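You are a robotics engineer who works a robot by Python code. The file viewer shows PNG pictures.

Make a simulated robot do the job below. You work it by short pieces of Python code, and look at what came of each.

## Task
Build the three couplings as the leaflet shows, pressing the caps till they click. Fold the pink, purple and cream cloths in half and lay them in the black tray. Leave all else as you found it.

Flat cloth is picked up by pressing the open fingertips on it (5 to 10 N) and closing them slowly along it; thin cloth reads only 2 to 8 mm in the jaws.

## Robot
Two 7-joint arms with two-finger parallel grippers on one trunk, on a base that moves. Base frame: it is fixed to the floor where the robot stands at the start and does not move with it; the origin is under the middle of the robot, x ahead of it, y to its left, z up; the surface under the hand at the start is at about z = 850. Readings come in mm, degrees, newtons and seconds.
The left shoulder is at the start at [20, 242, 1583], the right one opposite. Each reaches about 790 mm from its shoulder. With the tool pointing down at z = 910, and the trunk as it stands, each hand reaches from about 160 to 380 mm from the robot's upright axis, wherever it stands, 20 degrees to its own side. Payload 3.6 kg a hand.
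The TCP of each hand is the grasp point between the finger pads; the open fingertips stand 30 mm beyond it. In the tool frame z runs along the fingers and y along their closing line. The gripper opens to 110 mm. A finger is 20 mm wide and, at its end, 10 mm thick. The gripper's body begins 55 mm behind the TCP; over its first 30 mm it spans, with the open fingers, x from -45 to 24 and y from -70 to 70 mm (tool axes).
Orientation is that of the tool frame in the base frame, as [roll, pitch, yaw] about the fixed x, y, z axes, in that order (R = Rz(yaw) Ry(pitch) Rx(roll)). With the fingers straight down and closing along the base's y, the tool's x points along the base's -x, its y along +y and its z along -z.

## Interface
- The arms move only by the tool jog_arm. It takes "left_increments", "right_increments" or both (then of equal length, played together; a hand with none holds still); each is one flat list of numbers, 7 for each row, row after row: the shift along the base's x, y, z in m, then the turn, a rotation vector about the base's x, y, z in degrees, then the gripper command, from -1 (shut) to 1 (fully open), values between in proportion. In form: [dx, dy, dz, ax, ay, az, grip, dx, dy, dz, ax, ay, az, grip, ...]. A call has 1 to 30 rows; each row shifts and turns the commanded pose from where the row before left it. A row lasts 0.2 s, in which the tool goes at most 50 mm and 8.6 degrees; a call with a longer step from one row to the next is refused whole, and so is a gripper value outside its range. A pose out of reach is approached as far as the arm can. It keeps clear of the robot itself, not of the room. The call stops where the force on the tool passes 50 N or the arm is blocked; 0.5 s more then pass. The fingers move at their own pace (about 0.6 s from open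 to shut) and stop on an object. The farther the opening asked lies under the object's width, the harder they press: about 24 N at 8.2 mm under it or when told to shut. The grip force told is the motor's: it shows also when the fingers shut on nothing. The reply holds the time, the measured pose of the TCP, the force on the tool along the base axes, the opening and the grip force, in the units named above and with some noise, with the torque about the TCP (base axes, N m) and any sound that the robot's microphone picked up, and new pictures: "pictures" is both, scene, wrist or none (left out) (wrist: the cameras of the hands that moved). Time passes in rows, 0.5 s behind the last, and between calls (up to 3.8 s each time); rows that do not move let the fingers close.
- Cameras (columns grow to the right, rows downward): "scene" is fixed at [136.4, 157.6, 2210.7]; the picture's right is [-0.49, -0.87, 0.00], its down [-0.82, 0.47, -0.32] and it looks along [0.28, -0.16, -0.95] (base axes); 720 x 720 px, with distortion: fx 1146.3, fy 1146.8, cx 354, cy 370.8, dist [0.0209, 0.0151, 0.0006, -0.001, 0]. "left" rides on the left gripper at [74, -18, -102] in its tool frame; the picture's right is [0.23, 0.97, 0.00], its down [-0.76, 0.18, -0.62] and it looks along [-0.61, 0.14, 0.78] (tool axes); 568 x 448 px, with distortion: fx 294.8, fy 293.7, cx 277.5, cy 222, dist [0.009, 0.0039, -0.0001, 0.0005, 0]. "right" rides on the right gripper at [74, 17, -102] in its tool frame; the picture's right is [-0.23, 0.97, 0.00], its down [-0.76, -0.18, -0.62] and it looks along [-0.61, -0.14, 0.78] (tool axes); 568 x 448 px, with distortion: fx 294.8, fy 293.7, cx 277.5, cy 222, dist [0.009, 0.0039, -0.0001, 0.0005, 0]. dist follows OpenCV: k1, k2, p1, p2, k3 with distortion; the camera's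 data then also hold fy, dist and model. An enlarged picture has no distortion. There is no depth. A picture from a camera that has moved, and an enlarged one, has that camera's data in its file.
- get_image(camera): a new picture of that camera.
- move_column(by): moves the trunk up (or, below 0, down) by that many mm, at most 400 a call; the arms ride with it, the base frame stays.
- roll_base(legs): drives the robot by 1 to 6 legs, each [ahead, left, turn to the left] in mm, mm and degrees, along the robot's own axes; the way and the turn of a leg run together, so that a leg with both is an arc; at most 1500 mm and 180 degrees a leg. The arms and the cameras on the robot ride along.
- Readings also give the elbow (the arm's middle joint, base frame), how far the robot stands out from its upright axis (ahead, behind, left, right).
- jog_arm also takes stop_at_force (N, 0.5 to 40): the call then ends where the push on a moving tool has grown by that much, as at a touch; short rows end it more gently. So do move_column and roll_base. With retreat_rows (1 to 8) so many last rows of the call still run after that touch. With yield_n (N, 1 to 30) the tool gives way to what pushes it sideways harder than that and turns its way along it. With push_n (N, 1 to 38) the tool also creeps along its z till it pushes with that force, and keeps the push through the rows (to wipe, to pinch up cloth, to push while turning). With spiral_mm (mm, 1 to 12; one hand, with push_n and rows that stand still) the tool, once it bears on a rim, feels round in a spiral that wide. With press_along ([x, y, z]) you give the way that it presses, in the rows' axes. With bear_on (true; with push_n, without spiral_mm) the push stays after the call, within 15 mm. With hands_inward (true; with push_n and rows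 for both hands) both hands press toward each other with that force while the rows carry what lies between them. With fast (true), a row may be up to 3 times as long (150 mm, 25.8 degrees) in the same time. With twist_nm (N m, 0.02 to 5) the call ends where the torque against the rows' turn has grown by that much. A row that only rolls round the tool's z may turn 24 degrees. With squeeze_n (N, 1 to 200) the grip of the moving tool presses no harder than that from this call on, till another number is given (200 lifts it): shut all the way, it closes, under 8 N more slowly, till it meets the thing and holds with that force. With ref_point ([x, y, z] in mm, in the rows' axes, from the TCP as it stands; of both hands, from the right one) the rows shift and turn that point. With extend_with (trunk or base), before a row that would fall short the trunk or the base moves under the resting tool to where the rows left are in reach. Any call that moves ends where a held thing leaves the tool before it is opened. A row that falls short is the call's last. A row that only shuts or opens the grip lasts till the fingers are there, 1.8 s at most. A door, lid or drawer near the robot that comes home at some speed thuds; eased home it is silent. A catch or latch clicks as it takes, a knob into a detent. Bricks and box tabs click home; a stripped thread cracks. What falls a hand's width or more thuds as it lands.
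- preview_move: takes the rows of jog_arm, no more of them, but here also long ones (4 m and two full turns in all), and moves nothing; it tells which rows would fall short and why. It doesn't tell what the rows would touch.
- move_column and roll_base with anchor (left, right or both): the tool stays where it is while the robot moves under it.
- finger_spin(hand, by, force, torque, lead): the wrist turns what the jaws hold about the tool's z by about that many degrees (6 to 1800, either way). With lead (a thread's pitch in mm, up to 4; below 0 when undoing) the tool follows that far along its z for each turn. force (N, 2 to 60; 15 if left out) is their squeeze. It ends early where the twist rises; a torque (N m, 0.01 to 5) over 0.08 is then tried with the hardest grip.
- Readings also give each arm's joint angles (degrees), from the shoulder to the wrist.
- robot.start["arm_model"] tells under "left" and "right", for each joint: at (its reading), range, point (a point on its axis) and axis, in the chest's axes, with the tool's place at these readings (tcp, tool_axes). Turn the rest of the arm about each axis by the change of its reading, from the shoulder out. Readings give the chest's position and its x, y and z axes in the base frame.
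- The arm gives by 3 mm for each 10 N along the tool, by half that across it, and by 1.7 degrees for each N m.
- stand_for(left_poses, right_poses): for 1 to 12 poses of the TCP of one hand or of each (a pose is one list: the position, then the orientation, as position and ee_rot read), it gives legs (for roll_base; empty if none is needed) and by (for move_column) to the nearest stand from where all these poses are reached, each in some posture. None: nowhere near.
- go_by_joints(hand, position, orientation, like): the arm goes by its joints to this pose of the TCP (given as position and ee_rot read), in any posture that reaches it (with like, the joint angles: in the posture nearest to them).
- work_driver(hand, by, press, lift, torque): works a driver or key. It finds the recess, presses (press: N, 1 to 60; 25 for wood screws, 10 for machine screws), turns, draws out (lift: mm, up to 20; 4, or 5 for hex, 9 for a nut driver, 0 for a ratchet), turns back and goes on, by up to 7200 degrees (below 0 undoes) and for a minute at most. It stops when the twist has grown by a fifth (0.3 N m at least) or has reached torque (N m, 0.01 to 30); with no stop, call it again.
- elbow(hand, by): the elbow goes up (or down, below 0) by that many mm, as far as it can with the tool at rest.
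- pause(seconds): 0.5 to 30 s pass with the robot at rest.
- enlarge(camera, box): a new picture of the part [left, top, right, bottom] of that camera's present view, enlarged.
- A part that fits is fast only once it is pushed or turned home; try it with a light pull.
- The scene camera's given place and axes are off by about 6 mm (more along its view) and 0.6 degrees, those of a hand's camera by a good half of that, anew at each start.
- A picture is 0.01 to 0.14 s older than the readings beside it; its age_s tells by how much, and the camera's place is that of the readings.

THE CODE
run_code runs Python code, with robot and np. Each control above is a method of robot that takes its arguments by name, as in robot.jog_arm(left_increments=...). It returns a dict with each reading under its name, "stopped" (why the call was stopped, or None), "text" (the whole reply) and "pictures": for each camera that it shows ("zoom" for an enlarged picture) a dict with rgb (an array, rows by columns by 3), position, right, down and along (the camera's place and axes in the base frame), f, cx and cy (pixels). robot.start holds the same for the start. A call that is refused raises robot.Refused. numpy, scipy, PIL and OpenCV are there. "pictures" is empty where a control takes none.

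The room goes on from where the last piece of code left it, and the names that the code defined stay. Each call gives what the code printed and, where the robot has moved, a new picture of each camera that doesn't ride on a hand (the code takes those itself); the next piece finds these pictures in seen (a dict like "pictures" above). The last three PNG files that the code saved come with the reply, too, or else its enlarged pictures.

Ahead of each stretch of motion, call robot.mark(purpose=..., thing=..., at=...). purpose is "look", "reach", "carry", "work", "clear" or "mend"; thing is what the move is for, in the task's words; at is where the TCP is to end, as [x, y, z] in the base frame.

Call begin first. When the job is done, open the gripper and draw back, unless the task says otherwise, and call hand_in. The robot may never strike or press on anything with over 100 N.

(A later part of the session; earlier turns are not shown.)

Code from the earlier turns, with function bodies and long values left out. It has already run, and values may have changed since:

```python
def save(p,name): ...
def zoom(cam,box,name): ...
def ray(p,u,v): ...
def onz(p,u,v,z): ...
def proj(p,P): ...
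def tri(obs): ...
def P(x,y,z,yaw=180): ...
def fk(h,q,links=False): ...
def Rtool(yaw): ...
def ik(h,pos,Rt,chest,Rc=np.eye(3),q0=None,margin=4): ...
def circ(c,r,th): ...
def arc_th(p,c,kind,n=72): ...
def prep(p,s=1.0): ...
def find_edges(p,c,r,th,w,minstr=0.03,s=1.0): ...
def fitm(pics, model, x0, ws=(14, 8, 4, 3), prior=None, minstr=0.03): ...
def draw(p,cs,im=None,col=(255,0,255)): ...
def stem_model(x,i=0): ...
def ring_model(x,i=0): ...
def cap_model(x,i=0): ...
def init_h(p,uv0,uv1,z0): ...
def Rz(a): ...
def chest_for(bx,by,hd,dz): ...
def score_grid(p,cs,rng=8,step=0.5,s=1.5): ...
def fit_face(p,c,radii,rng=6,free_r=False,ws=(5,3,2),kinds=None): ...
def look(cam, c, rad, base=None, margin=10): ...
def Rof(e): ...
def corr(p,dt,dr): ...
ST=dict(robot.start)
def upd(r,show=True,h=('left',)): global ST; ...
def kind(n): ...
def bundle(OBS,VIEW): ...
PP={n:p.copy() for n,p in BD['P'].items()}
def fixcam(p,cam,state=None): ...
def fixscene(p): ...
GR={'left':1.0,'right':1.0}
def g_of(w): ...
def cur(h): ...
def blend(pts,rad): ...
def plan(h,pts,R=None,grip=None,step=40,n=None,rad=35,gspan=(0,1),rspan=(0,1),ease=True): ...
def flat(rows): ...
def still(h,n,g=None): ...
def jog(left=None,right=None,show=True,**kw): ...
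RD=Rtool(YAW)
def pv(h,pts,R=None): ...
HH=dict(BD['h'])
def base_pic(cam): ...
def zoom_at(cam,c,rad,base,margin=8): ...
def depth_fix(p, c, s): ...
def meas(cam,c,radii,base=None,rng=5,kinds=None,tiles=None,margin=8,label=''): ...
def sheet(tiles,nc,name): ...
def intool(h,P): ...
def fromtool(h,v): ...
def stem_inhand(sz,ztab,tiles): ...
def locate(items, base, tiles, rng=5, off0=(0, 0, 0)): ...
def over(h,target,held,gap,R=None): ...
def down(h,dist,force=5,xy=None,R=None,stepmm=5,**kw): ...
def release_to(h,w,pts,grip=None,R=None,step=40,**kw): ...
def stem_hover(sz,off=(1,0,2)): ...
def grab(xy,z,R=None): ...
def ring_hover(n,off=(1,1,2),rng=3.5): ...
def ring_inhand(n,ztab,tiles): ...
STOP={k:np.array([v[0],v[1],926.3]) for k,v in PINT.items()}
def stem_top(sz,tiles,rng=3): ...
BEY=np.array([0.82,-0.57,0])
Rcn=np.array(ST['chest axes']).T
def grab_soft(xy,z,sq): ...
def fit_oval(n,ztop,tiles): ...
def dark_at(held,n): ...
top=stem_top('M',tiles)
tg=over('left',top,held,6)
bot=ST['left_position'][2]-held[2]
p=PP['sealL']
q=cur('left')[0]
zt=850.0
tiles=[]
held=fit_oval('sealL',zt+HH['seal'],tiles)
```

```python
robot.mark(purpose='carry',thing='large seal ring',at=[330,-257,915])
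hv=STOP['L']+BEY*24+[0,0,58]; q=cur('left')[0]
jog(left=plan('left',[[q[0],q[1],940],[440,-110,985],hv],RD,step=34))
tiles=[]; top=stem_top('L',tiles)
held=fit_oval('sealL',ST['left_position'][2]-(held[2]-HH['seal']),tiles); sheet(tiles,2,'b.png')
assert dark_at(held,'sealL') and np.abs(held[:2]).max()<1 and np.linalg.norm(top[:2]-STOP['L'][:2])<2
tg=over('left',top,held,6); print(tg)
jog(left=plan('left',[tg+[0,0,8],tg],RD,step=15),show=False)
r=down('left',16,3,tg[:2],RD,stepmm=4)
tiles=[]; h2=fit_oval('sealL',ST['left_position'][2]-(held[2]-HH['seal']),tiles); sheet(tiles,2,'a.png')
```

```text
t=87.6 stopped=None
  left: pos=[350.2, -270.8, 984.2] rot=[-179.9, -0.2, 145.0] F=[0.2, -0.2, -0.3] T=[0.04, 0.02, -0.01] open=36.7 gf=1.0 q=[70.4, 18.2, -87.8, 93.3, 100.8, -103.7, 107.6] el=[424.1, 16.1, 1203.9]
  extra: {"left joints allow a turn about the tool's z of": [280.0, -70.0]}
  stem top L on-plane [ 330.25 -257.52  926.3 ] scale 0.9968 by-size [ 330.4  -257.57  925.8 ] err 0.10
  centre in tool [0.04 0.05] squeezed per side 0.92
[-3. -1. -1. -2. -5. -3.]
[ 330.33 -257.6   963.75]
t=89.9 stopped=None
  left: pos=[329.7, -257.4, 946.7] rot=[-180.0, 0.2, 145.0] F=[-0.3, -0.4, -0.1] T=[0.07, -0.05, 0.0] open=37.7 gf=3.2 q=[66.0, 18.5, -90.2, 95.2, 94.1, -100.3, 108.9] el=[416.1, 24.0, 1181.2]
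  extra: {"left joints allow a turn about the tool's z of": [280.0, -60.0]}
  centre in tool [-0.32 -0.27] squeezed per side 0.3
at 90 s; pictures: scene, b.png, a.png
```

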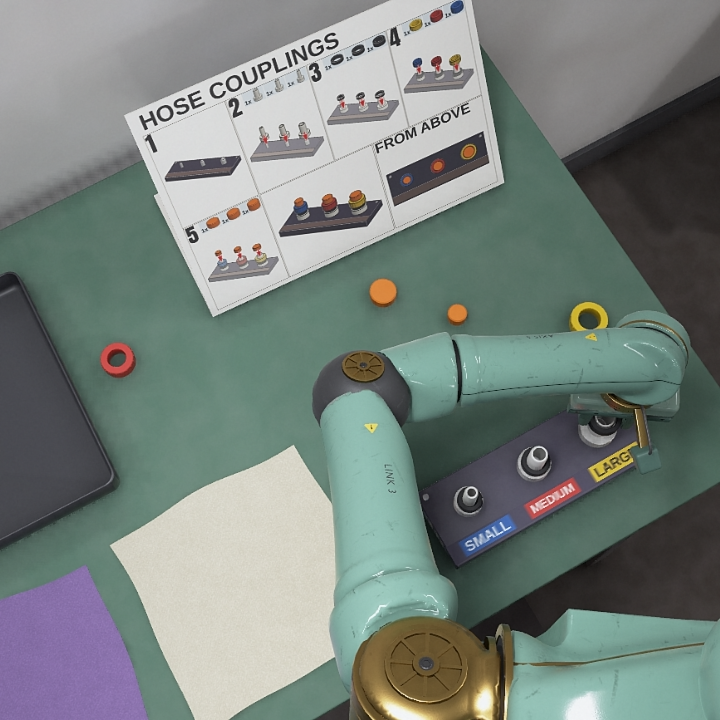

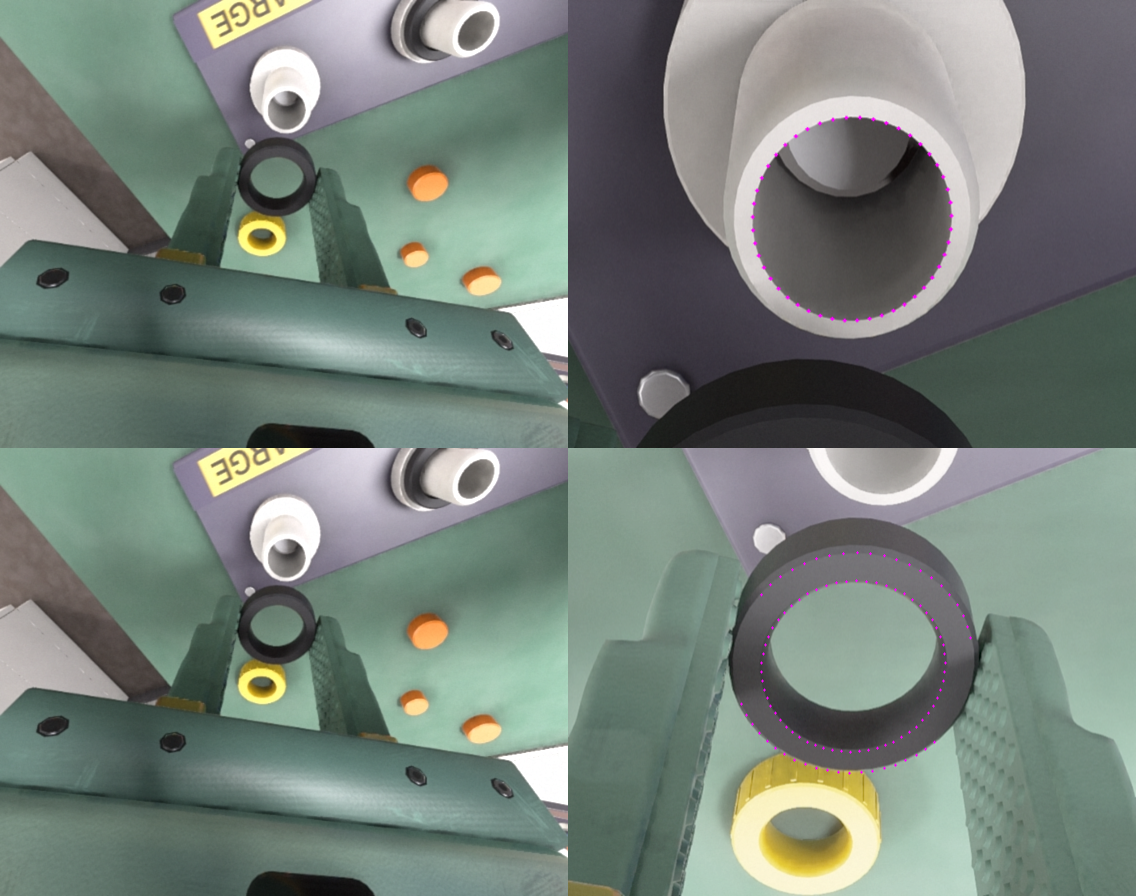

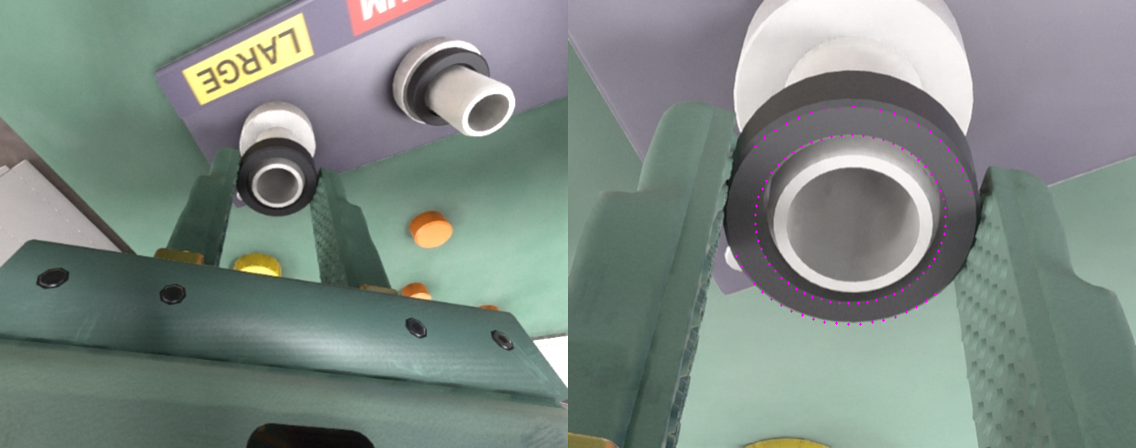

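```python
r=down('left',33.5,4,tg[:2],RD,stepmm=5)
tiles=[]; h2=fit_oval('sealL',ST['left_position'][2]-(held[2]-HH['seal']),tiles); sheet(tiles,2,'b.png')
bot=ST['left_position'][2]-held[2]; print('ring bottom',bot,'flange top',top[2]-HH['stem']+HH['flange'])
assert bot<885.5
robot.mark(purpose='clear',thing='large seal ring',at=[360,-278,935])
jog(left=still('left',1,g_of(66)),show=False)
robot.mark(purpose='reach',thing='yellow collar',at=[454,-331,882])
p=PP['yellow']; q=cur('left')[0]
jog(left=plan('left',[[q[0],q[1],935],q+BEY*45+[0,0,22],[p[0]+2,p[1]+1,917]],RD,rad=15,step=30))
c1,c2,zt=ring_hover('yellow',(2,1,2))
```

```text
t=92.1 stopped=stopped in row 7 (left hand): the force on the tool changed by as much as was asked; the commanded pose now lies on the row's line, as far along as the tool got
  left: pos=[330.2, -257.2, 916.4] rot=[-180.0, 0.2, 145.0] F=[0.2, 0.3, -0.4] T=[-0.04, 0.02, 0.0] open=38.1 gf=5.2 q=[62.6, 17.6, -90.7, 91.3, 89.6, -96.9, 105.4] el=[407.0, 23.9, 1165.0]
  extra: {"left joints allow a turn about the tool's z of": [270.0, -60.0], 'stopped in row 7 (left hand)': "the force on the tool changed by as much as was asked; the commanded pose now lies on the row's line, as far along as the tool got"}
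  centre in tool [ 0.24 -0.25] squeezed per side -0.01
ring bottom 884.6999999999999 flange top 883.0456366351979
t=95.2 stopped=None
  left: pos=[454.7, -330.7, 915.9] rot=[-179.8, -0.1, 145.0] F=[-0.2, -0.3, -0.2] T=[0.04, -0.03, 0.0] open=66.3 gf=0.1 q=[66.6, 2.0, -81.3, 45.0, 93.0, -90.9, 70.4] el=[374.1, -55.9, 1185.1]
  extra: {"left joints allow a turn about the tool's z of": [240.0, -100.0]}
  yellow on-plane [ 454.3  -327.39  866.74] scale 0.9938 by-size [ 454.72 -327.55  865.81] err 0.68
  table 848.301529790909
at 95 s; pictures: scene, b.png, a.png
```

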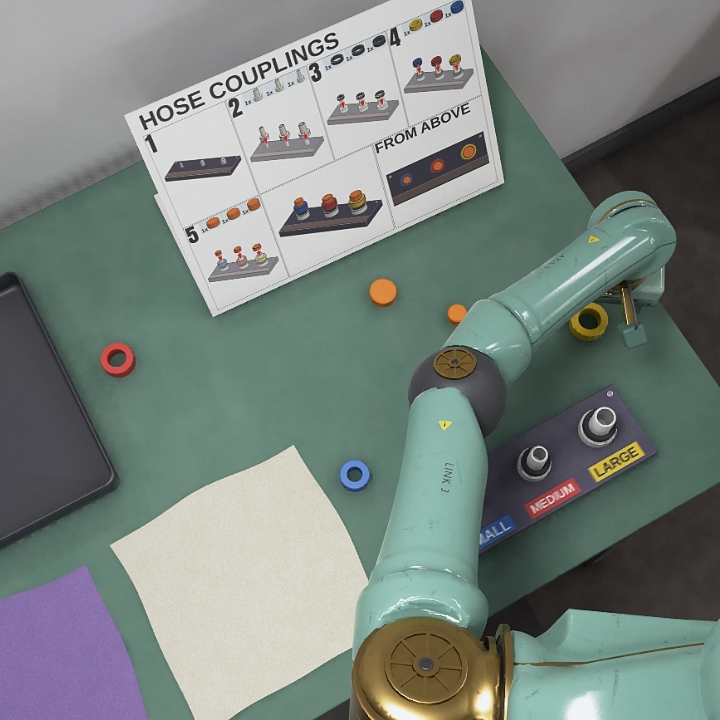

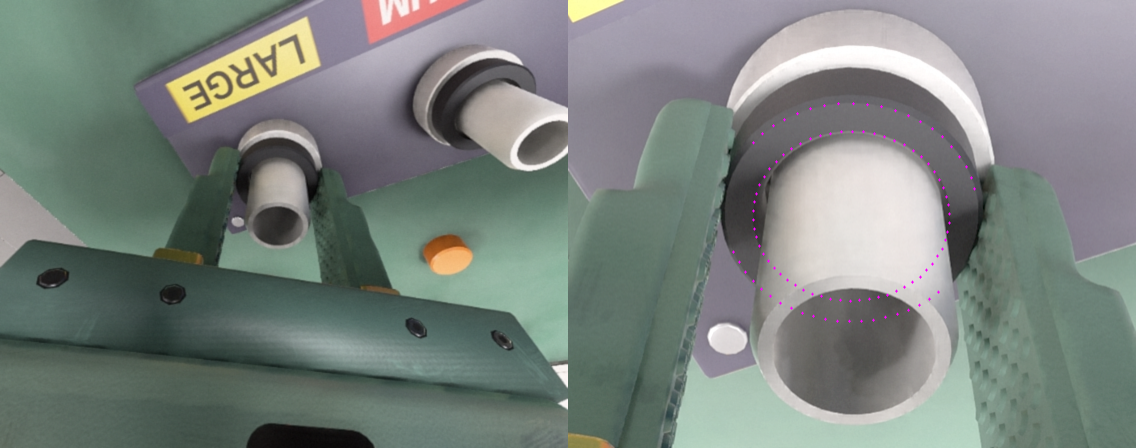

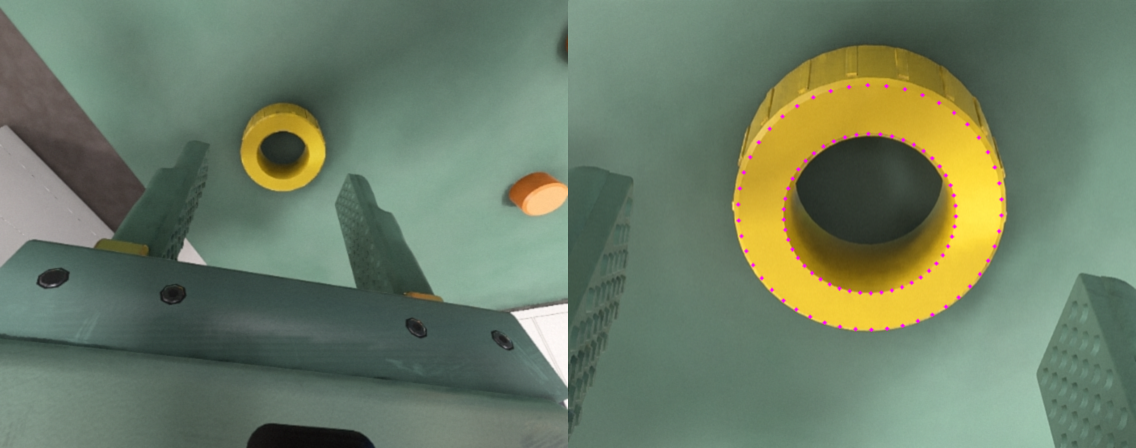

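```python
zt=848.8
grab([454.5,-327.5],zt+33)
tiles=[]; held=ring_inhand('yellow',zt,tiles); print(held)
assert 42<ST['left_opening']<48
robot.mark(purpose='carry',thing='yellow collar',at=[330,-257,927])
hv=STOP['L']+BEY*27+[0,0,60]; q=cur('left')[0]
jog(left=plan('left',[[q[0],q[1],935],hv+BEY*35,hv],RD,step=34))
top=stem_top('L',tiles); sheet(tiles,2,'a.png')
```

```text
t=97.2 stopped=None
  left: pos=[455.0, -327.8, 882.1] rot=[179.9, -0.1, 144.9] F=[0.2, 0.2, -0.2] T=[-0.03, 0.02, 0.0] open=44.9 gf=24.1 q=[64.0, -1.6, -81.3, 36.2, 89.7, -85.4, 63.9] el=[357.1, -67.0, 1173.0]
  extra: {'left_mean force': [0.07, 0.03, -0.19], 'right_mean force': [0.15, 0.09, 0.07], "left joints allow a turn about the tool's z of": [230.0, -110.0]}
  yellow in hand on-plane [ 454.81 -327.56  866.31] scale 1.0052 by-size [ 454.46 -327.42  866.9 ] err 0.55
  in tool [ 0.27  0.06 15.79] [ 0.64 -0.02 15.2 ]
[ 0.45  0.02 33.01]
t=99.7 stopped=None
  left: pos=[352.2, -273.1, 986.7] rot=[-179.9, 0.1, 144.9] F=[0.4, 0.6, -0.3] T=[-0.07, 0.04, 0.0] open=44.9 gf=24.3 q=[70.6, 18.0, -87.5, 93.0, 100.8, -104.1, 107.5] el=[424.1, 14.9, 1204.8]
  extra: {"left joints allow a turn about the tool's z of": [280.0, -70.0]}
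  stem top L on-plane [ 329.9  -257.88  926.3 ] scale 0.9960 by-size [ 330.09 -257.93  925.66] err 0.12
at 100 s; pictures: scene, a.png
```

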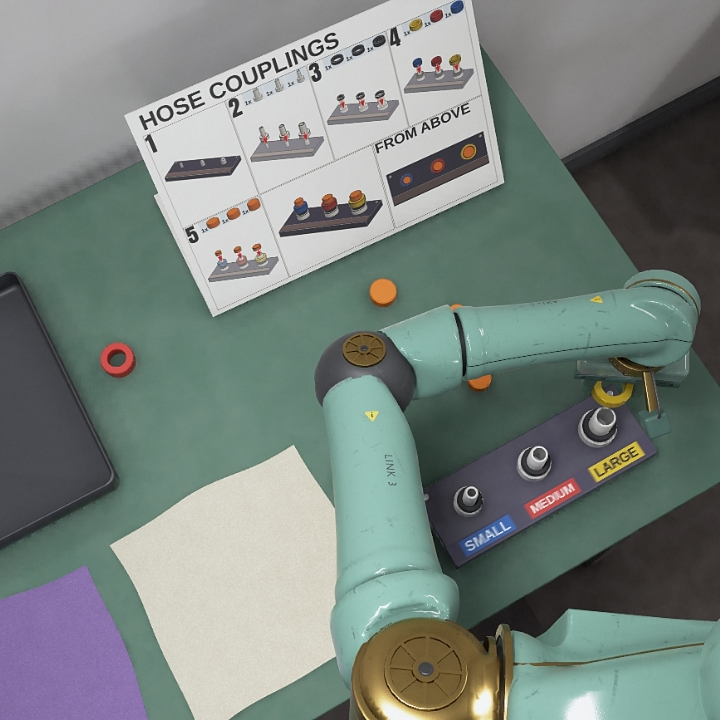

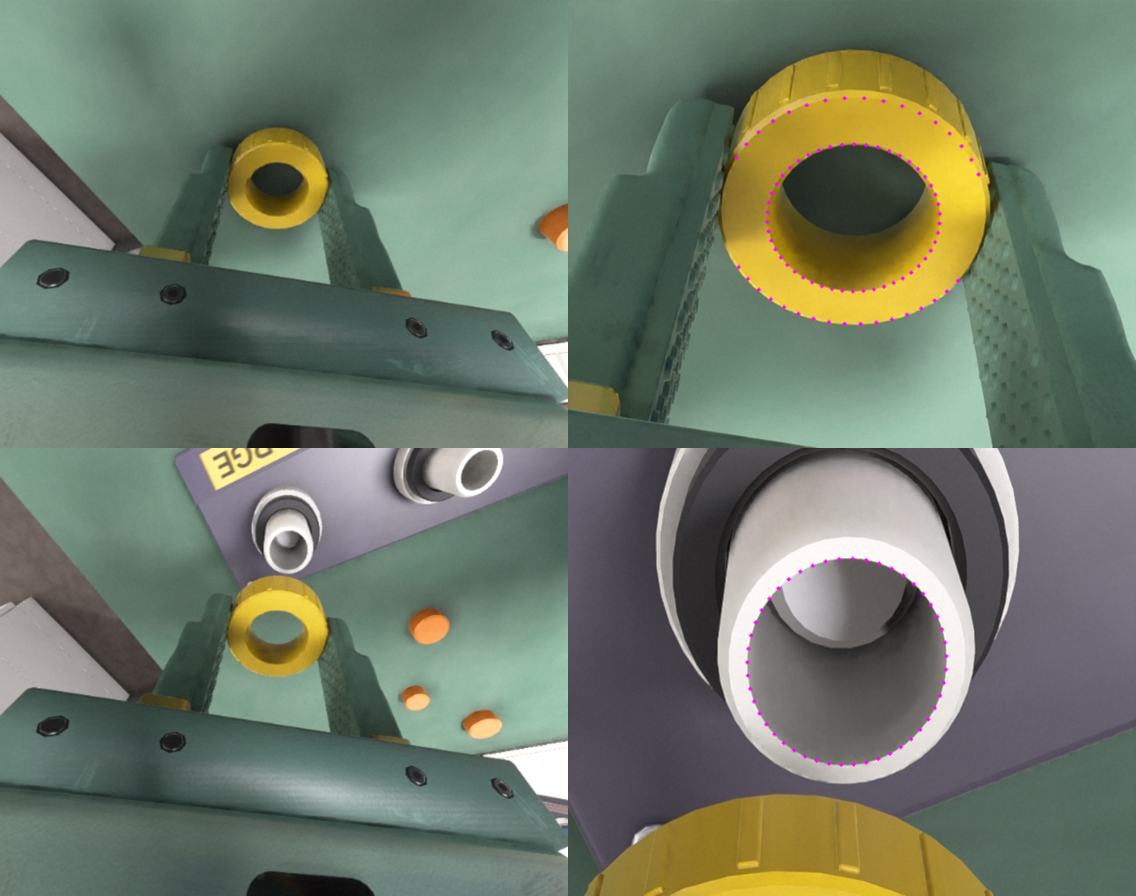

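```python
r=robot.get_image(camera='left'); print(r['text'][:900]); save(r['pictures']['left'],'a.png')
print(ST['time'],ST['left_position'],ST['left_opening'],GR,held,top)
```

```text
taken
99.7 [352.2, -273.1, 986.7] 44.9 {'left': -1, 'right': 1.0} [ 0.45  0.02 33.01] [ 330.   -257.91  925.98]
at 100 s; pictures: a.png
```

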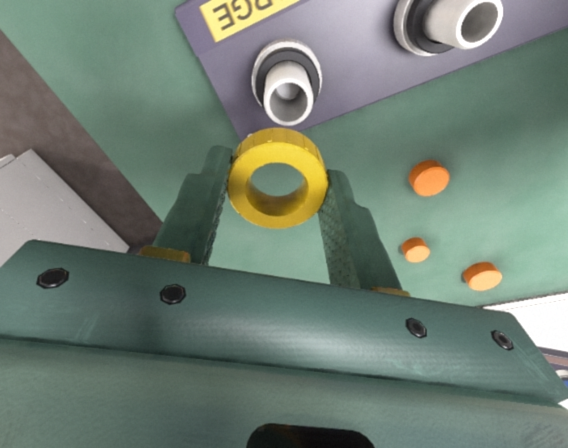

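```python
print(ST['time'],ST['left_position'])
assert abs(ST['left_position'][2]-986.7)<1
robot.mark(purpose='carry',thing='yellow collar',at=[330,-258,927])
tg=over('left',top,held,6); print(tg)
jog(left=plan('left',[tg+[0,0,8],tg],RD,step=15),show=False)
r=down('left',42,5,tg[:2],RD,stepmm=5)
bot=ST['left_position'][2]-held[2]; print('collar bottom',bot,'seal top',top[2]-HH['stem']+HH['flange']+HH['seal'])
b=base_pic('left'); p=zoom_at('left',fromtool('left',[0,0,20]),28,b); sheet([b['rgb'],p['rgb']],2,'a.png')
```

```text
99.7 [352.2, -273.1, 986.7]
[ 330.36 -258.18  964.99]
t=103.4 stopped=stopped in row 9 (left hand): the force on the tool changed by as much as was asked; the commanded pose now lies on the row's line, as far along as the tool got
  left: pos=[331.1, -258.7, 929.4] rot=[179.9, -0.3, 145.3] F=[-0.4, -0.1, -0.4] T=[0.03, -0.05, 0.0] open=44.9 gf=23.7 q=[64.0, 17.7, -90.2, 92.2, 92.1, -98.7, 106.7] el=[410.8, 22.9, 1171.1]
  extra: {"left joints allow a turn about the tool's z of": [270.0, -60.0], 'stopped in row 9 (left hand)': "the force on the tool changed by as much as was asked; the commanded pose now lies on the row's line, as far along as the tool got"}
collar bottom 896.3946020022613 seal top 893.2833680773352
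at 103 s; pictures: scene, a.png
```

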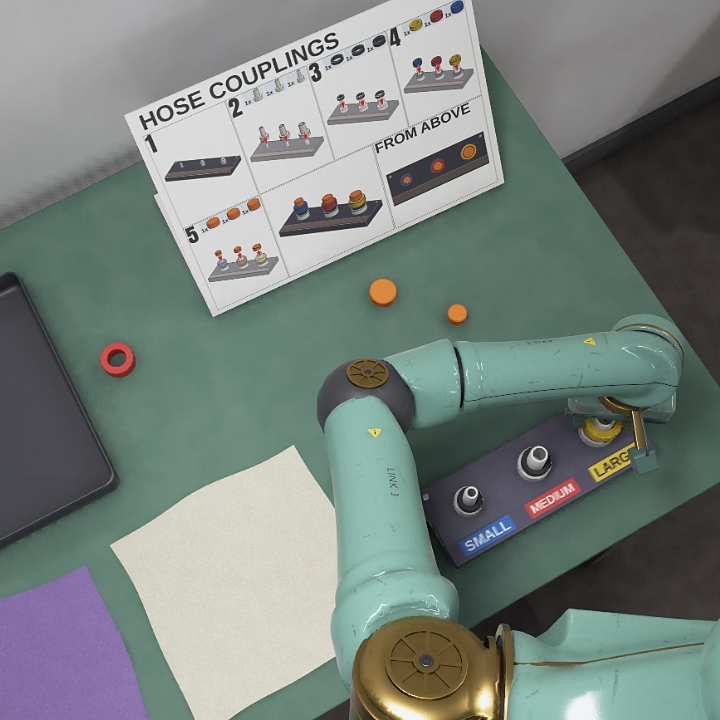

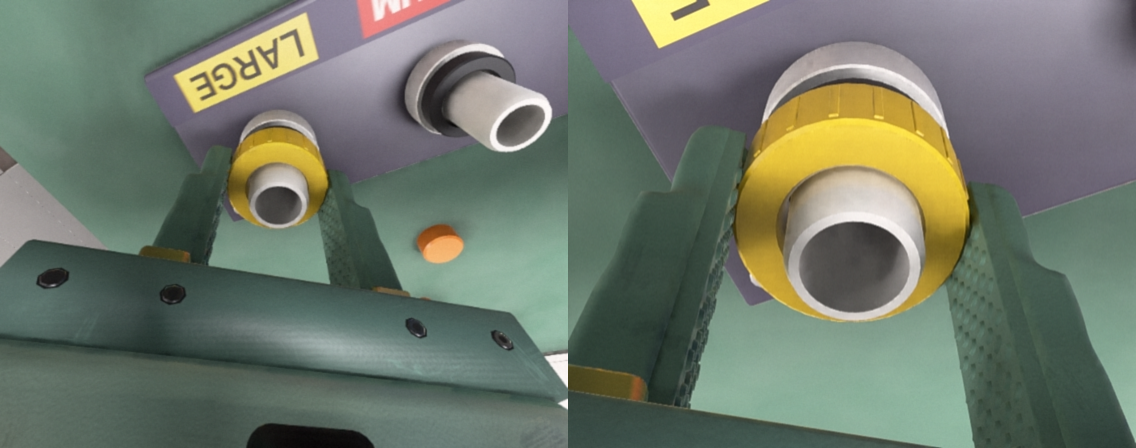

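```python
robot.mark(purpose='clear',thing='yellow collar',at=[331,-258,978])
jog(left=still('left',1,g_of(60)),show=False)
robot.mark(purpose='reach',thing='blue collar',at=[427,24,882])
p=PP['blue']; q=cur('left')[0]
jog(left=plan('left',[[q[0],q[1],980],[p[0]-15,p[1]-60,962],[p[0]+2,p[1]+0.5,917]],RD,rad=22))
c1,c2,zt=ring_hover('blue',(2,0.5,2))
```

```text
t=106.7 stopped=None
  left: pos=[426.3, 24.7, 917.0] rot=[179.8, -0.1, 145.1] F=[-0.2, 0.0, -0.2] T=[0.0, -0.03, 0.01] open=59.8 gf=0.0 q=[53.5, 69.2, -88.1, 118.0, 81.6, -78.4, 77.0] el=[401.0, 289.9, 1233.0]
  extra: {"left joints allow a turn about the tool's z of": [250.0, -90.0]}
  blue on-plane [426.57  24.52 866.74] scale 0.9975 by-size [426.74  24.45 866.37] err 0.36
  table 848.8637256191793
at 107 s; pictures: scene, a.png
```

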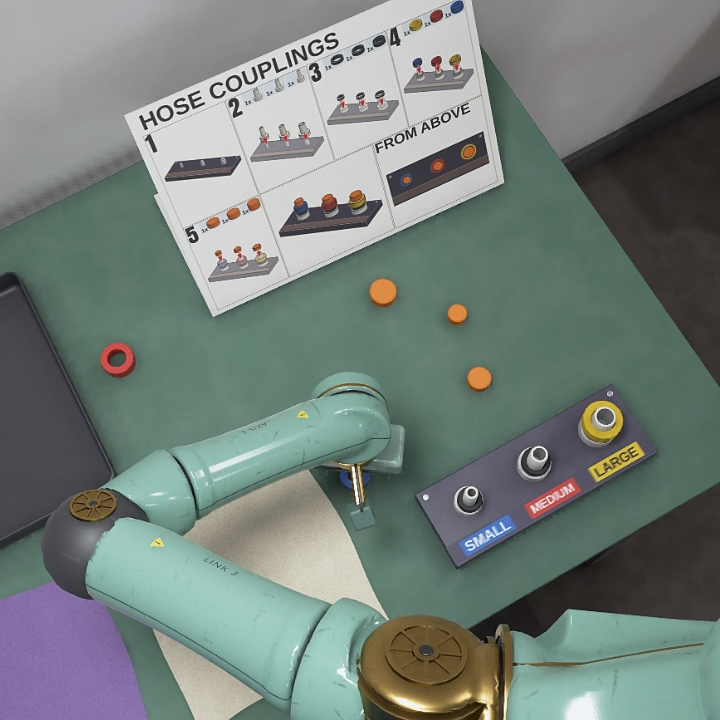

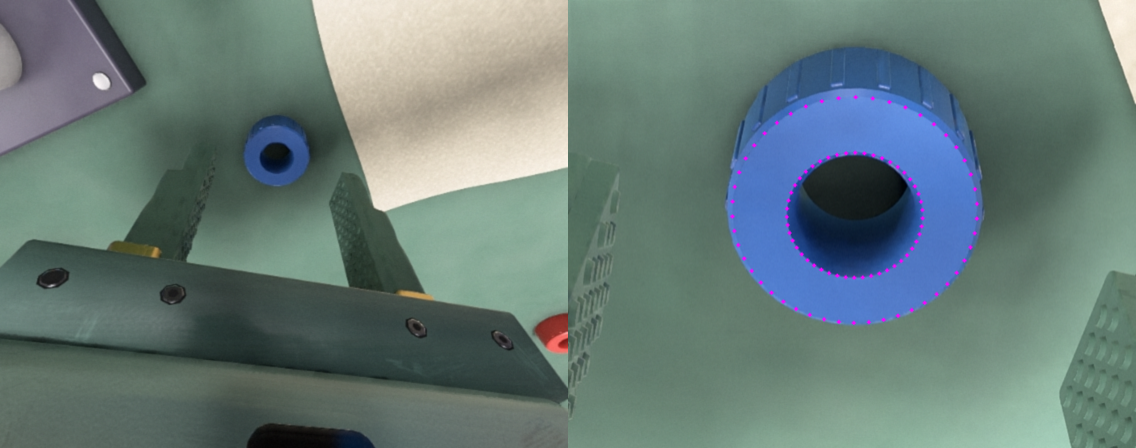

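```python
zt=849.0
jog(left=plan('left',[[426.6,24.5,zt+33.3]],RD,g_of(50),step=25)+still('left',1,g_of(50)),show=False)
jog(left=still('left',1,-1))
tiles=[]; held=ring_inhand('blue',zt,tiles); print(held)
assert 32<ST['left_opening']<38 and np.abs(held[:2]).max()<1.5
robot.mark(purpose='carry',thing='blue collar',at=[330,-77,927])
hv=STOP['S']+BEY*21+[0,0,60]; q=cur('left')[0]
jog(left=plan('left',[[q[0],q[1],945],[375,-50,986],hv],RD,step=34))
top=stem_top('S',tiles); sheet(tiles,2,'b.png')
assert np.linalg.norm(top[:2]-STOP['S'][:2])<2
tg=over('left',top,held,6); print(tg)
jog(left=plan('left',[tg+[0,0,8],tg],RD,step=15),show=False)
r=down('left',42,5,tg[:2],RD,stepmm=5)
bot=ST['left_position'][2]-held[2]; print('collar bottom',bot,'seal top',top[2]-HH['stem']+HH['flange']+HH['seal'])
b=base_pic('left'); p=zoom_at('left',fromtool('left',[0,0,20]),28,b); sheet([b['rgb'],p['rgb']],2,'a.png')
```

```text
t=108.5 stopped=None
  left: pos=[426.7, 24.2, 882.6] rot=[180.0, 0.1, 145.0] F=[0.0, -0.2, 0.1] T=[0.03, -0.01, 0.0] open=34.3 gf=24.1 q=[49.9, 66.1, -88.8, 112.8, 76.9, -73.6, 75.0] el=[400.0, 281.1, 1215.8]
  extra: {'left_mean force': [0.03, -0.17, -0.11], 'right_mean force': [0.12, -0.04, -0.08], "left joints allow a turn about the tool's z of": [250.0, -90.0]}
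  blue in hand on-plane [426.95  23.99 866.51] scale 1.0080 by-size [426.4   24.22 867.43] err 0.41
  in tool [-0.3  -0.03 16.09] [ 0.28 -0.16 15.17]
[-0.01 -0.1  33.14]
t=110.7 stopped=None
  left: pos=[347.5, -89.0, 986.7] rot=[-179.8, 0.2, 145.2] F=[0.0, 0.0, -0.7] T=[0.01, 0.0, 0.0] open=34.3 gf=23.8 q=[64.0, 50.6, -88.5, 128.4, 93.8, -101.9, 110.3] el=[438.0, 193.0, 1214.0]
  extra: {"left joints allow a turn about the tool's z of": [280.0, -60.0]}
  stem top S on-plane [330.   -76.75 926.3 ] scale 0.9979 by-size [330.11 -76.79 925.96] err 0.08
[330.1  -76.68 965.27]
t=114.1 stopped=stopped in row 9 (left hand): the force on the tool changed by as much as was asked; the commanded pose now lies on the row's line, as far along as the tool got
  left: pos=[330.3, -77.6, 928.9] rot=[179.9, -0.3, 144.9] F=[0.1, -0.1, -0.1] T=[0.01, -0.01, 0.0] open=34.3 gf=23.7 q=[55.7, 49.2, -91.2, 124.8, 82.0, -96.1, 107.7] el=[423.1, 196.0, 1183.1]
  extra: {"left joints allow a turn about the tool's z of": [280.0, -60.0], 'stopped in row 9 (left hand)': "the force on the tool changed by as much as was asked; the commanded pose now lies on the row's line, as far along as the tool got"}
collar bottom 895.7599239296302 seal top 893.4335688891209
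at 114 s; pictures: scene, b.png, a.png
```

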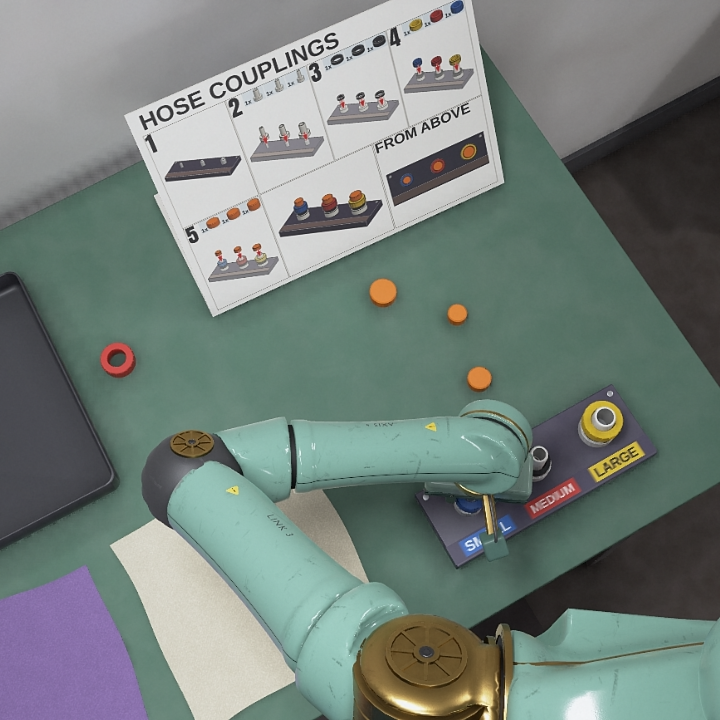

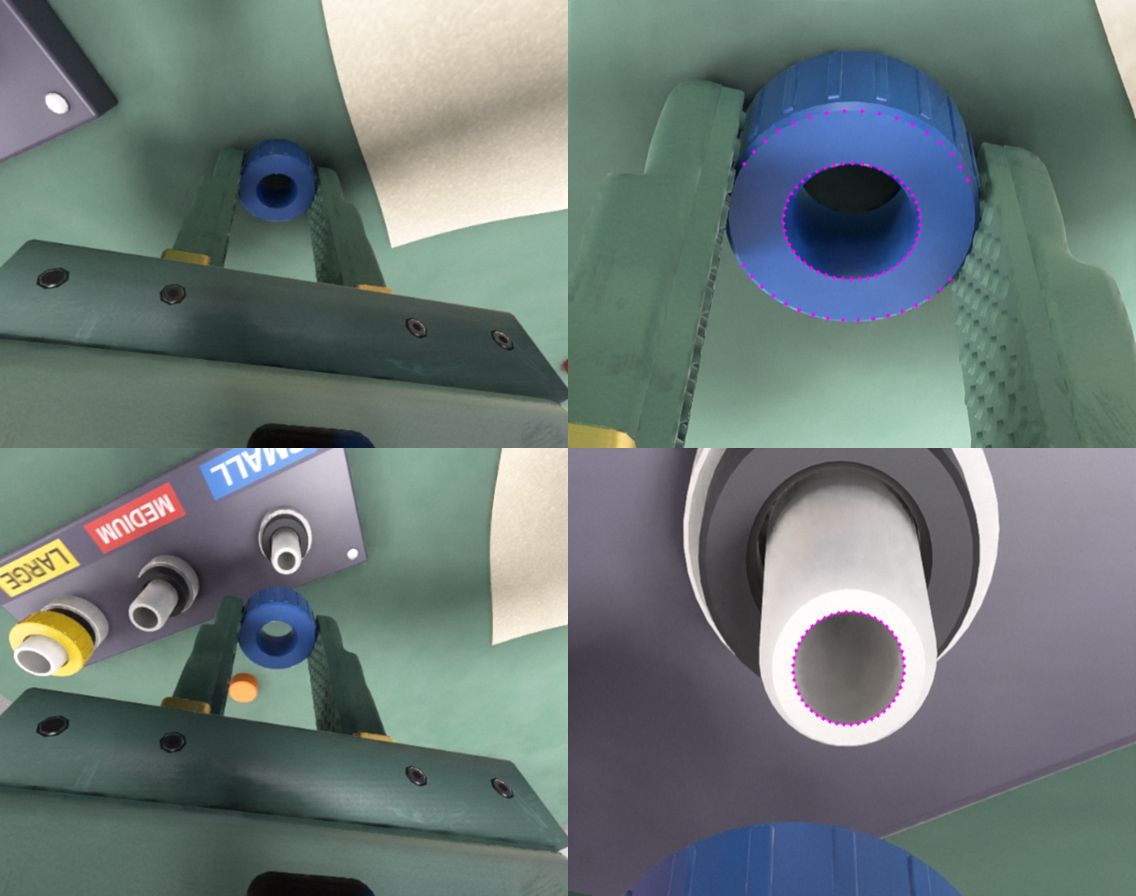

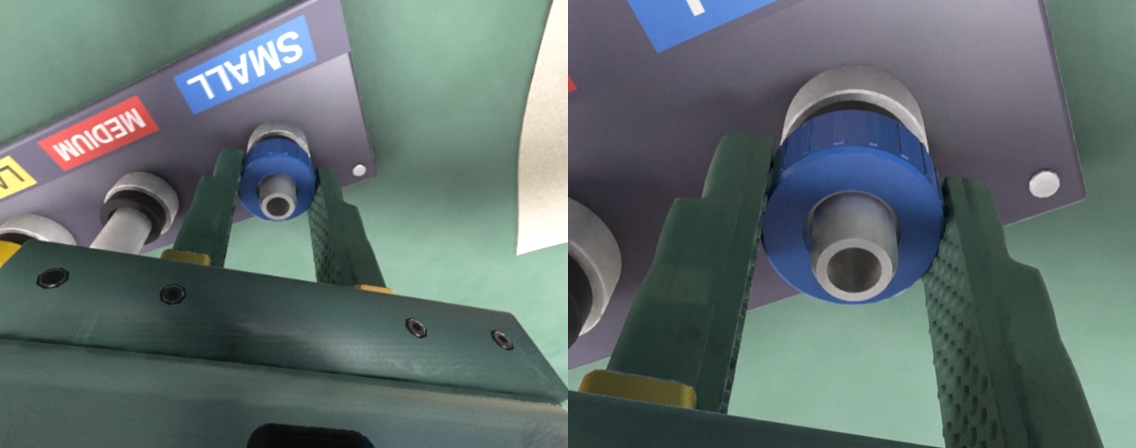

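```python
SC=fixscene(seen['scene'])
for uv in [(112,478),(117,487),(14,275),(60,370)]: print(uv,onz(SC,*uv,847),onz(SC,*uv,870))
chn=np.array(ST['chest position'])
for dz in (-60,-100):
    q=ST['left_joint angles']
    for p in ([702,209,882],[350,-180,990],[347,-89,990],[616,-126,880]):
        q1,e=ik('left',p,RD,chn+[-10,-6,6+dz],Rcn,q); print(dz,p,q1,round(e,1),Rcn@fk('left',q1,True)[2][3]+chn+[0,0,dz])
print(pv('left',[[330,-77,978],[702,209,1017]],RD))
print(pv('left',[[330,-77,978],[702,209,917],[702,209,882]],RD))
zoom('scene',[0,250,320,570],'a.png')
```

```text
(112, 478) [572.54 282.03 847.  ] [565.28 279.98 870.  ]
(117, 487) [559.35 281.6  847.  ] [552.31 279.56 870.  ]
(14, 275) [879.38 275.3  847.  ] [866.98 273.36 870.  ]
(60, 370) [731.21 278.48 847.  ] [721.29 276.49 870.  ]
-60 [702, 209, 882] [ 58.77  59.29 -68.25  38.2  110.5  -84.36   0.29] 0.0 [ 439.53  238.   1161.1 ]
-60 [350, -180, 990] [  77.58   34.55  -88.25  117.94  110.09 -109.28  118.09] 0.0 [ 469.87   93.65 1182.28]
-60 [347, -89, 990] [  75.63   51.32  -89.11  134.    107.07 -107.43  116.78] 0.0 [ 465.15  185.02 1189.93]
-60 [616, -126, 880] [ 65.71  34.11 -74.56  58.45  98.29 -92.63  50.68] 0.0 [ 454.92  102.32 1135.55]
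-100 [702, 209, 882] [ 61.77  64.32 -68.59  46.55 111.84 -89.73   6.42] 0.0 [ 435.92  258.82 1141.32]
-100 [350, -180, 990] [  82.29   34.74  -85.95  119.62  117.95 -113.27  121.25] 0.0 [ 474.51   91.69 1165.39]
-100 [347, -89, 990] [  81.67   51.68  -86.96  135.92  116.38 -111.01  119.7 ] 0.0 [ 469.81  183.56 1173.48]
-100 [616, -126, 880] [ 68.7   36.85 -73.81  64.15 102.01 -98.79  55.69] 0.0 [ 461.72  113.49 1112.07]
every row is in reach
left hand would fall short: row 3 (row 3: the arm is stretched; short by 15.0 mm and 0.0 degrees; the last pose is in reach with the trunk moved by -100.0 mm; with extend_with the robot looks for a place from which the rows are in reach)
at 114 s; pictures: scene, a.png
```

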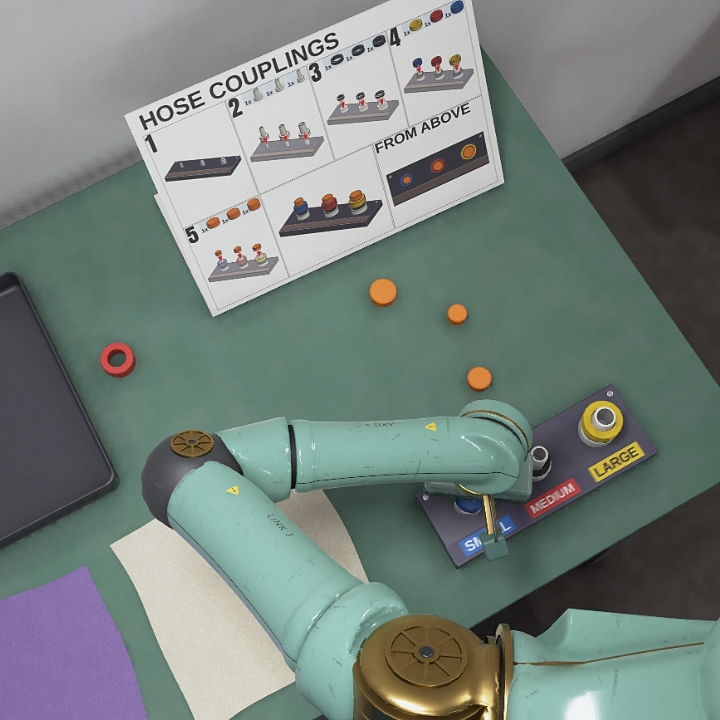

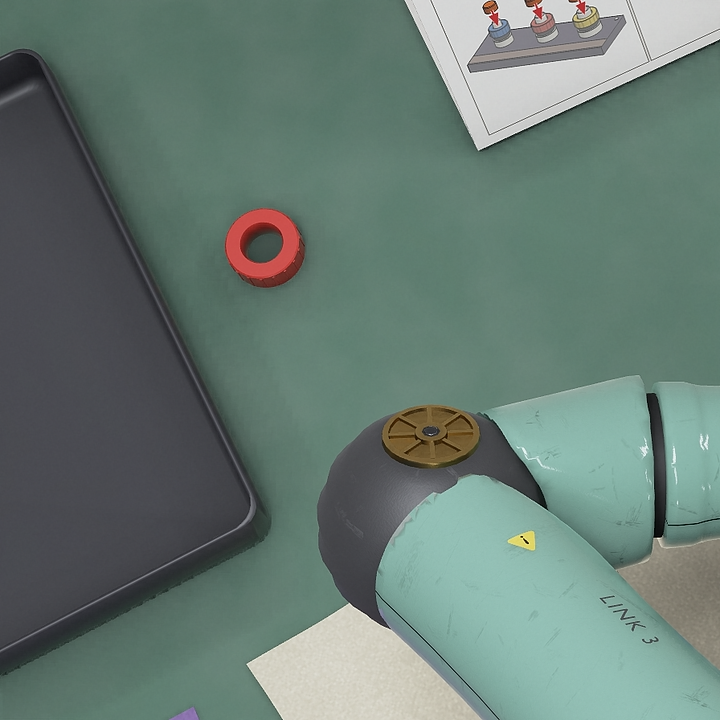

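```python
robot.mark(purpose='clear',thing='blue collar',at=[330,-77,975])
jog(left=still('left',1,g_of(60)),show=False)
robot.mark(purpose='reach',thing='red collar',at=[701,210,883])
q=cur('left')[0]
jog(left=plan('left',[[q[0],q[1],982],[700,211,1010]],RD,rad=25))
r=upd(robot.move_column(by=-90),h=('left','right')); print(r['chest position'],r['chest axes'])
c1,c2,zt=ring_hover('red',(-2,3,3),4.5)
```

```text
t=118.6 stopped=None
  left: pos=[699.3, 211.1, 1011.4] rot=[-179.8, 0.0, 145.3] F=[0.0, 0.3, 0.0] T=[-0.04, -0.02, 0.0] open=60.2 gf=0.1 q=[64.9, 66.6, -70.1, 49.3, 114.4, -93.5, 9.0] el=[421.1, 269.0, 1258.9]
  extra: {"left joints allow a turn about the tool's z of": [180.0, -160.0]}
t=120.2 stopped=None
  left: pos=[699.7, 211.6, 921.8] rot=[179.9, 0.0, 145.3] F=[-0.2, 0.0, -0.5] T=[0.0, -0.03, 0.0] open=60.2 gf=0.0 q=[51.3, 68.6, -45.4, 56.9, 107.6, -99.9, 13.7] el=[420.1, 278.9, 1149.0]
  right: pos=[138.9, -497.8, 1002.0] rot=[180.0, 0.1, 144.9] F=[0.0, 0.1, -0.2] T=[-0.02, 0.0, 0.0] open=110.2 gf=0.0 q=[89.6, 64.3, -89.6, 127.5, -129.7, 105.9, -149.9] el=[-127.0, -601.1, 1211.0]
[14.6, -87.8, 1232.2] [[0.8171, -0.5651, -0.114], [0.5694, 0.8221, 0.0061], [0.0903, -0.0698, 0.9935]]
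  red on-plane [698.49 210.94 867.74] scale 0.9964 by-size [698.73 210.84 867.19] err 0.29
  table 849.684202038572
at 120 s; pictures: scene, a.png
```

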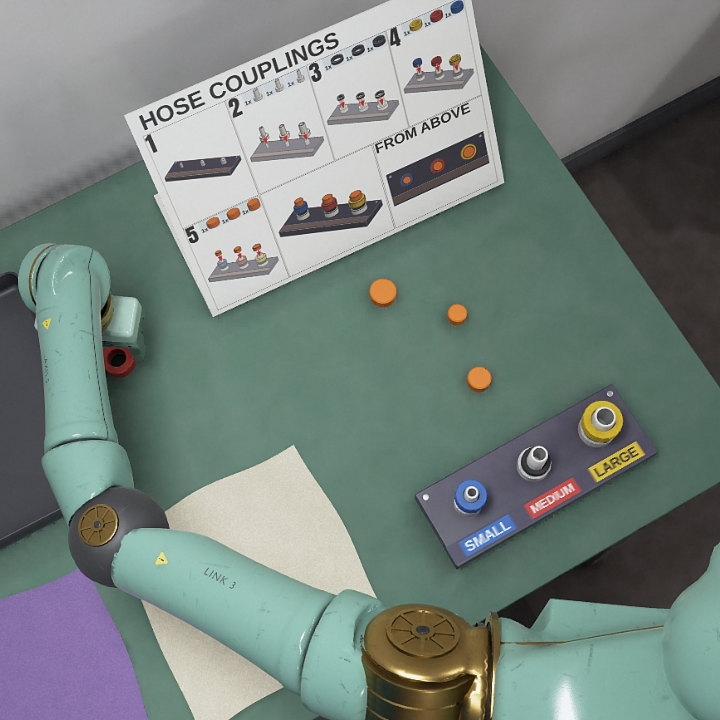

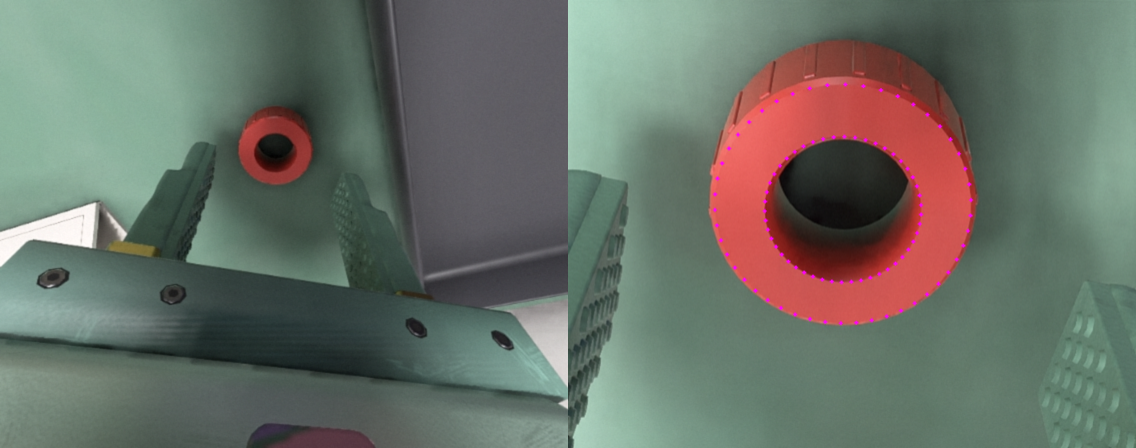

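```python
zt=850.0
grab([698.6,210.9],zt+33.2)
tiles=[]; held=ring_inhand('red',zt,tiles); print(held); sheet(tiles,2,'a.png')
hv=STOP['M']+BEY*24+[0,0,60]; q=cur('left')[0]
rows=plan('left',[[q[0],q[1],935],[440,-80,980],hv],RD,step=38)
print(len(rows),robot.preview_move(left_increments=flat(rows))['text'])
```

```text
t=122.7 stopped=None
  left: pos=[699.2, 210.0, 881.2] rot=[180.0, 0.2, 144.8] F=[-0.3, 0.2, -0.5] T=[-0.02, -0.03, 0.0] open=39.8 gf=24.2 q=[48.4, 65.2, -45.4, 52.4, 104.2, -93.7, 8.7] el=[420.9, 267.9, 1131.7]
  extra: {'left_mean force': [-0.27, 0.26, -0.27], 'right_mean force': [-0.08, 0.07, 0.12], "left joints allow a turn about the tool's z of": [180.0, -160.0]}
  red in hand on-plane [699.1  210.17 867.51] scale 1.0058 by-size [698.7  210.33 868.16] err 0.55
  in tool [ 0.23  0.08 13.69] [ 0.64 -0.01 13.04]
[ 0.43  0.03 30.87]
20 every row is in reach
at 123 s; pictures: scene, a.png
```

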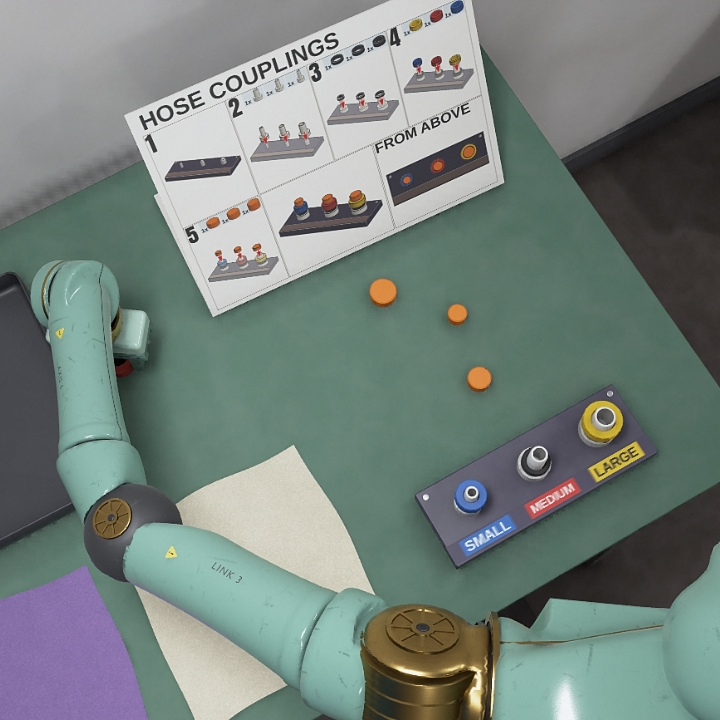

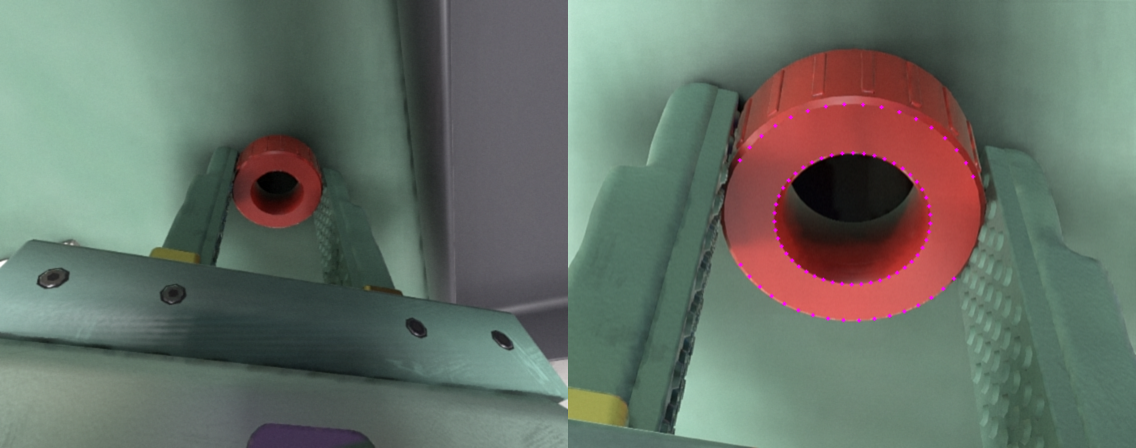

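```python
robot.mark(purpose='carry',thing='red collar',at=[330,-167,925])
jog(left=rows)
tiles=[]; top=stem_top('M',tiles,4); sheet(tiles,2,'b.png')
assert np.linalg.norm(top[:2]-STOP['M'][:2])<4 and np.linalg.norm(cur('left')[0]-hv)<4
tg=over('left',top,held,6); print(tg)
jog(left=plan('left',[tg+[0,0,8],tg],RD,step=15),show=False)
r=down('left',42,5,tg[:2],RD,stepmm=5)
bot=ST['left_position'][2]-held[2]; print('collar bottom',bot,'seal top',top[2]-HH['stem']+HH['flange']+HH['seal'])
b=base_pic('left'); p=zoom_at('left',fromtool('left',[0,0,20]),28,b); sheet([b['rgb'],p['rgb']],2,'a.png')
```

```text
t=127.6 stopped=None
  left: pos=[349.6, -180.2, 985.8] rot=[-179.8, -0.2, 145.1] F=[0.2, 0.4, -0.1] T=[-0.05, 0.03, 0.0] open=39.8 gf=24.1 q=[72.6, 34.5, -74.8, 123.1, 118.6, -125.9, 128.7] el=[465.0, 90.1, 1125.9]
  extra: {"left joints allow a turn about the tool's z of": [320.0, -50.0]}
  stem top M on-plane [ 329.59 -168.32  926.3 ] scale 0.9944 by-size [ 329.86 -168.41  925.41] err 0.10
[ 330.06 -168.64  962.73]
t=131.1 stopped=stopped in row 9 (left hand): the force on the tool changed by as much as was asked; the commanded pose now lies on the row's line, as far along as the tool got
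  left: pos=[329.5, -168.8, 927.0] rot=[179.8, 0.2, 144.7] F=[0.8, 0.2, 0.9] T=[0.06, -0.05, 0.01] open=39.8 gf=23.9 q=[62.7, 34.3, -76.9, 124.3, 105.7, -123.2, 126.7] el=[446.0, 100.8, 1082.2]
  extra: {"left joints allow a turn about the tool's z of": [310.0, -50.0], 'stopped in row 9 (left hand)': "the force on the tool changed by as much as was asked; the commanded pose now lies on the row's line, as far along as the tool got"}
collar bottom 896.1266947062695 seal top 893.1562851793889
at 131 s; pictures: scene, b.png, a.png
```

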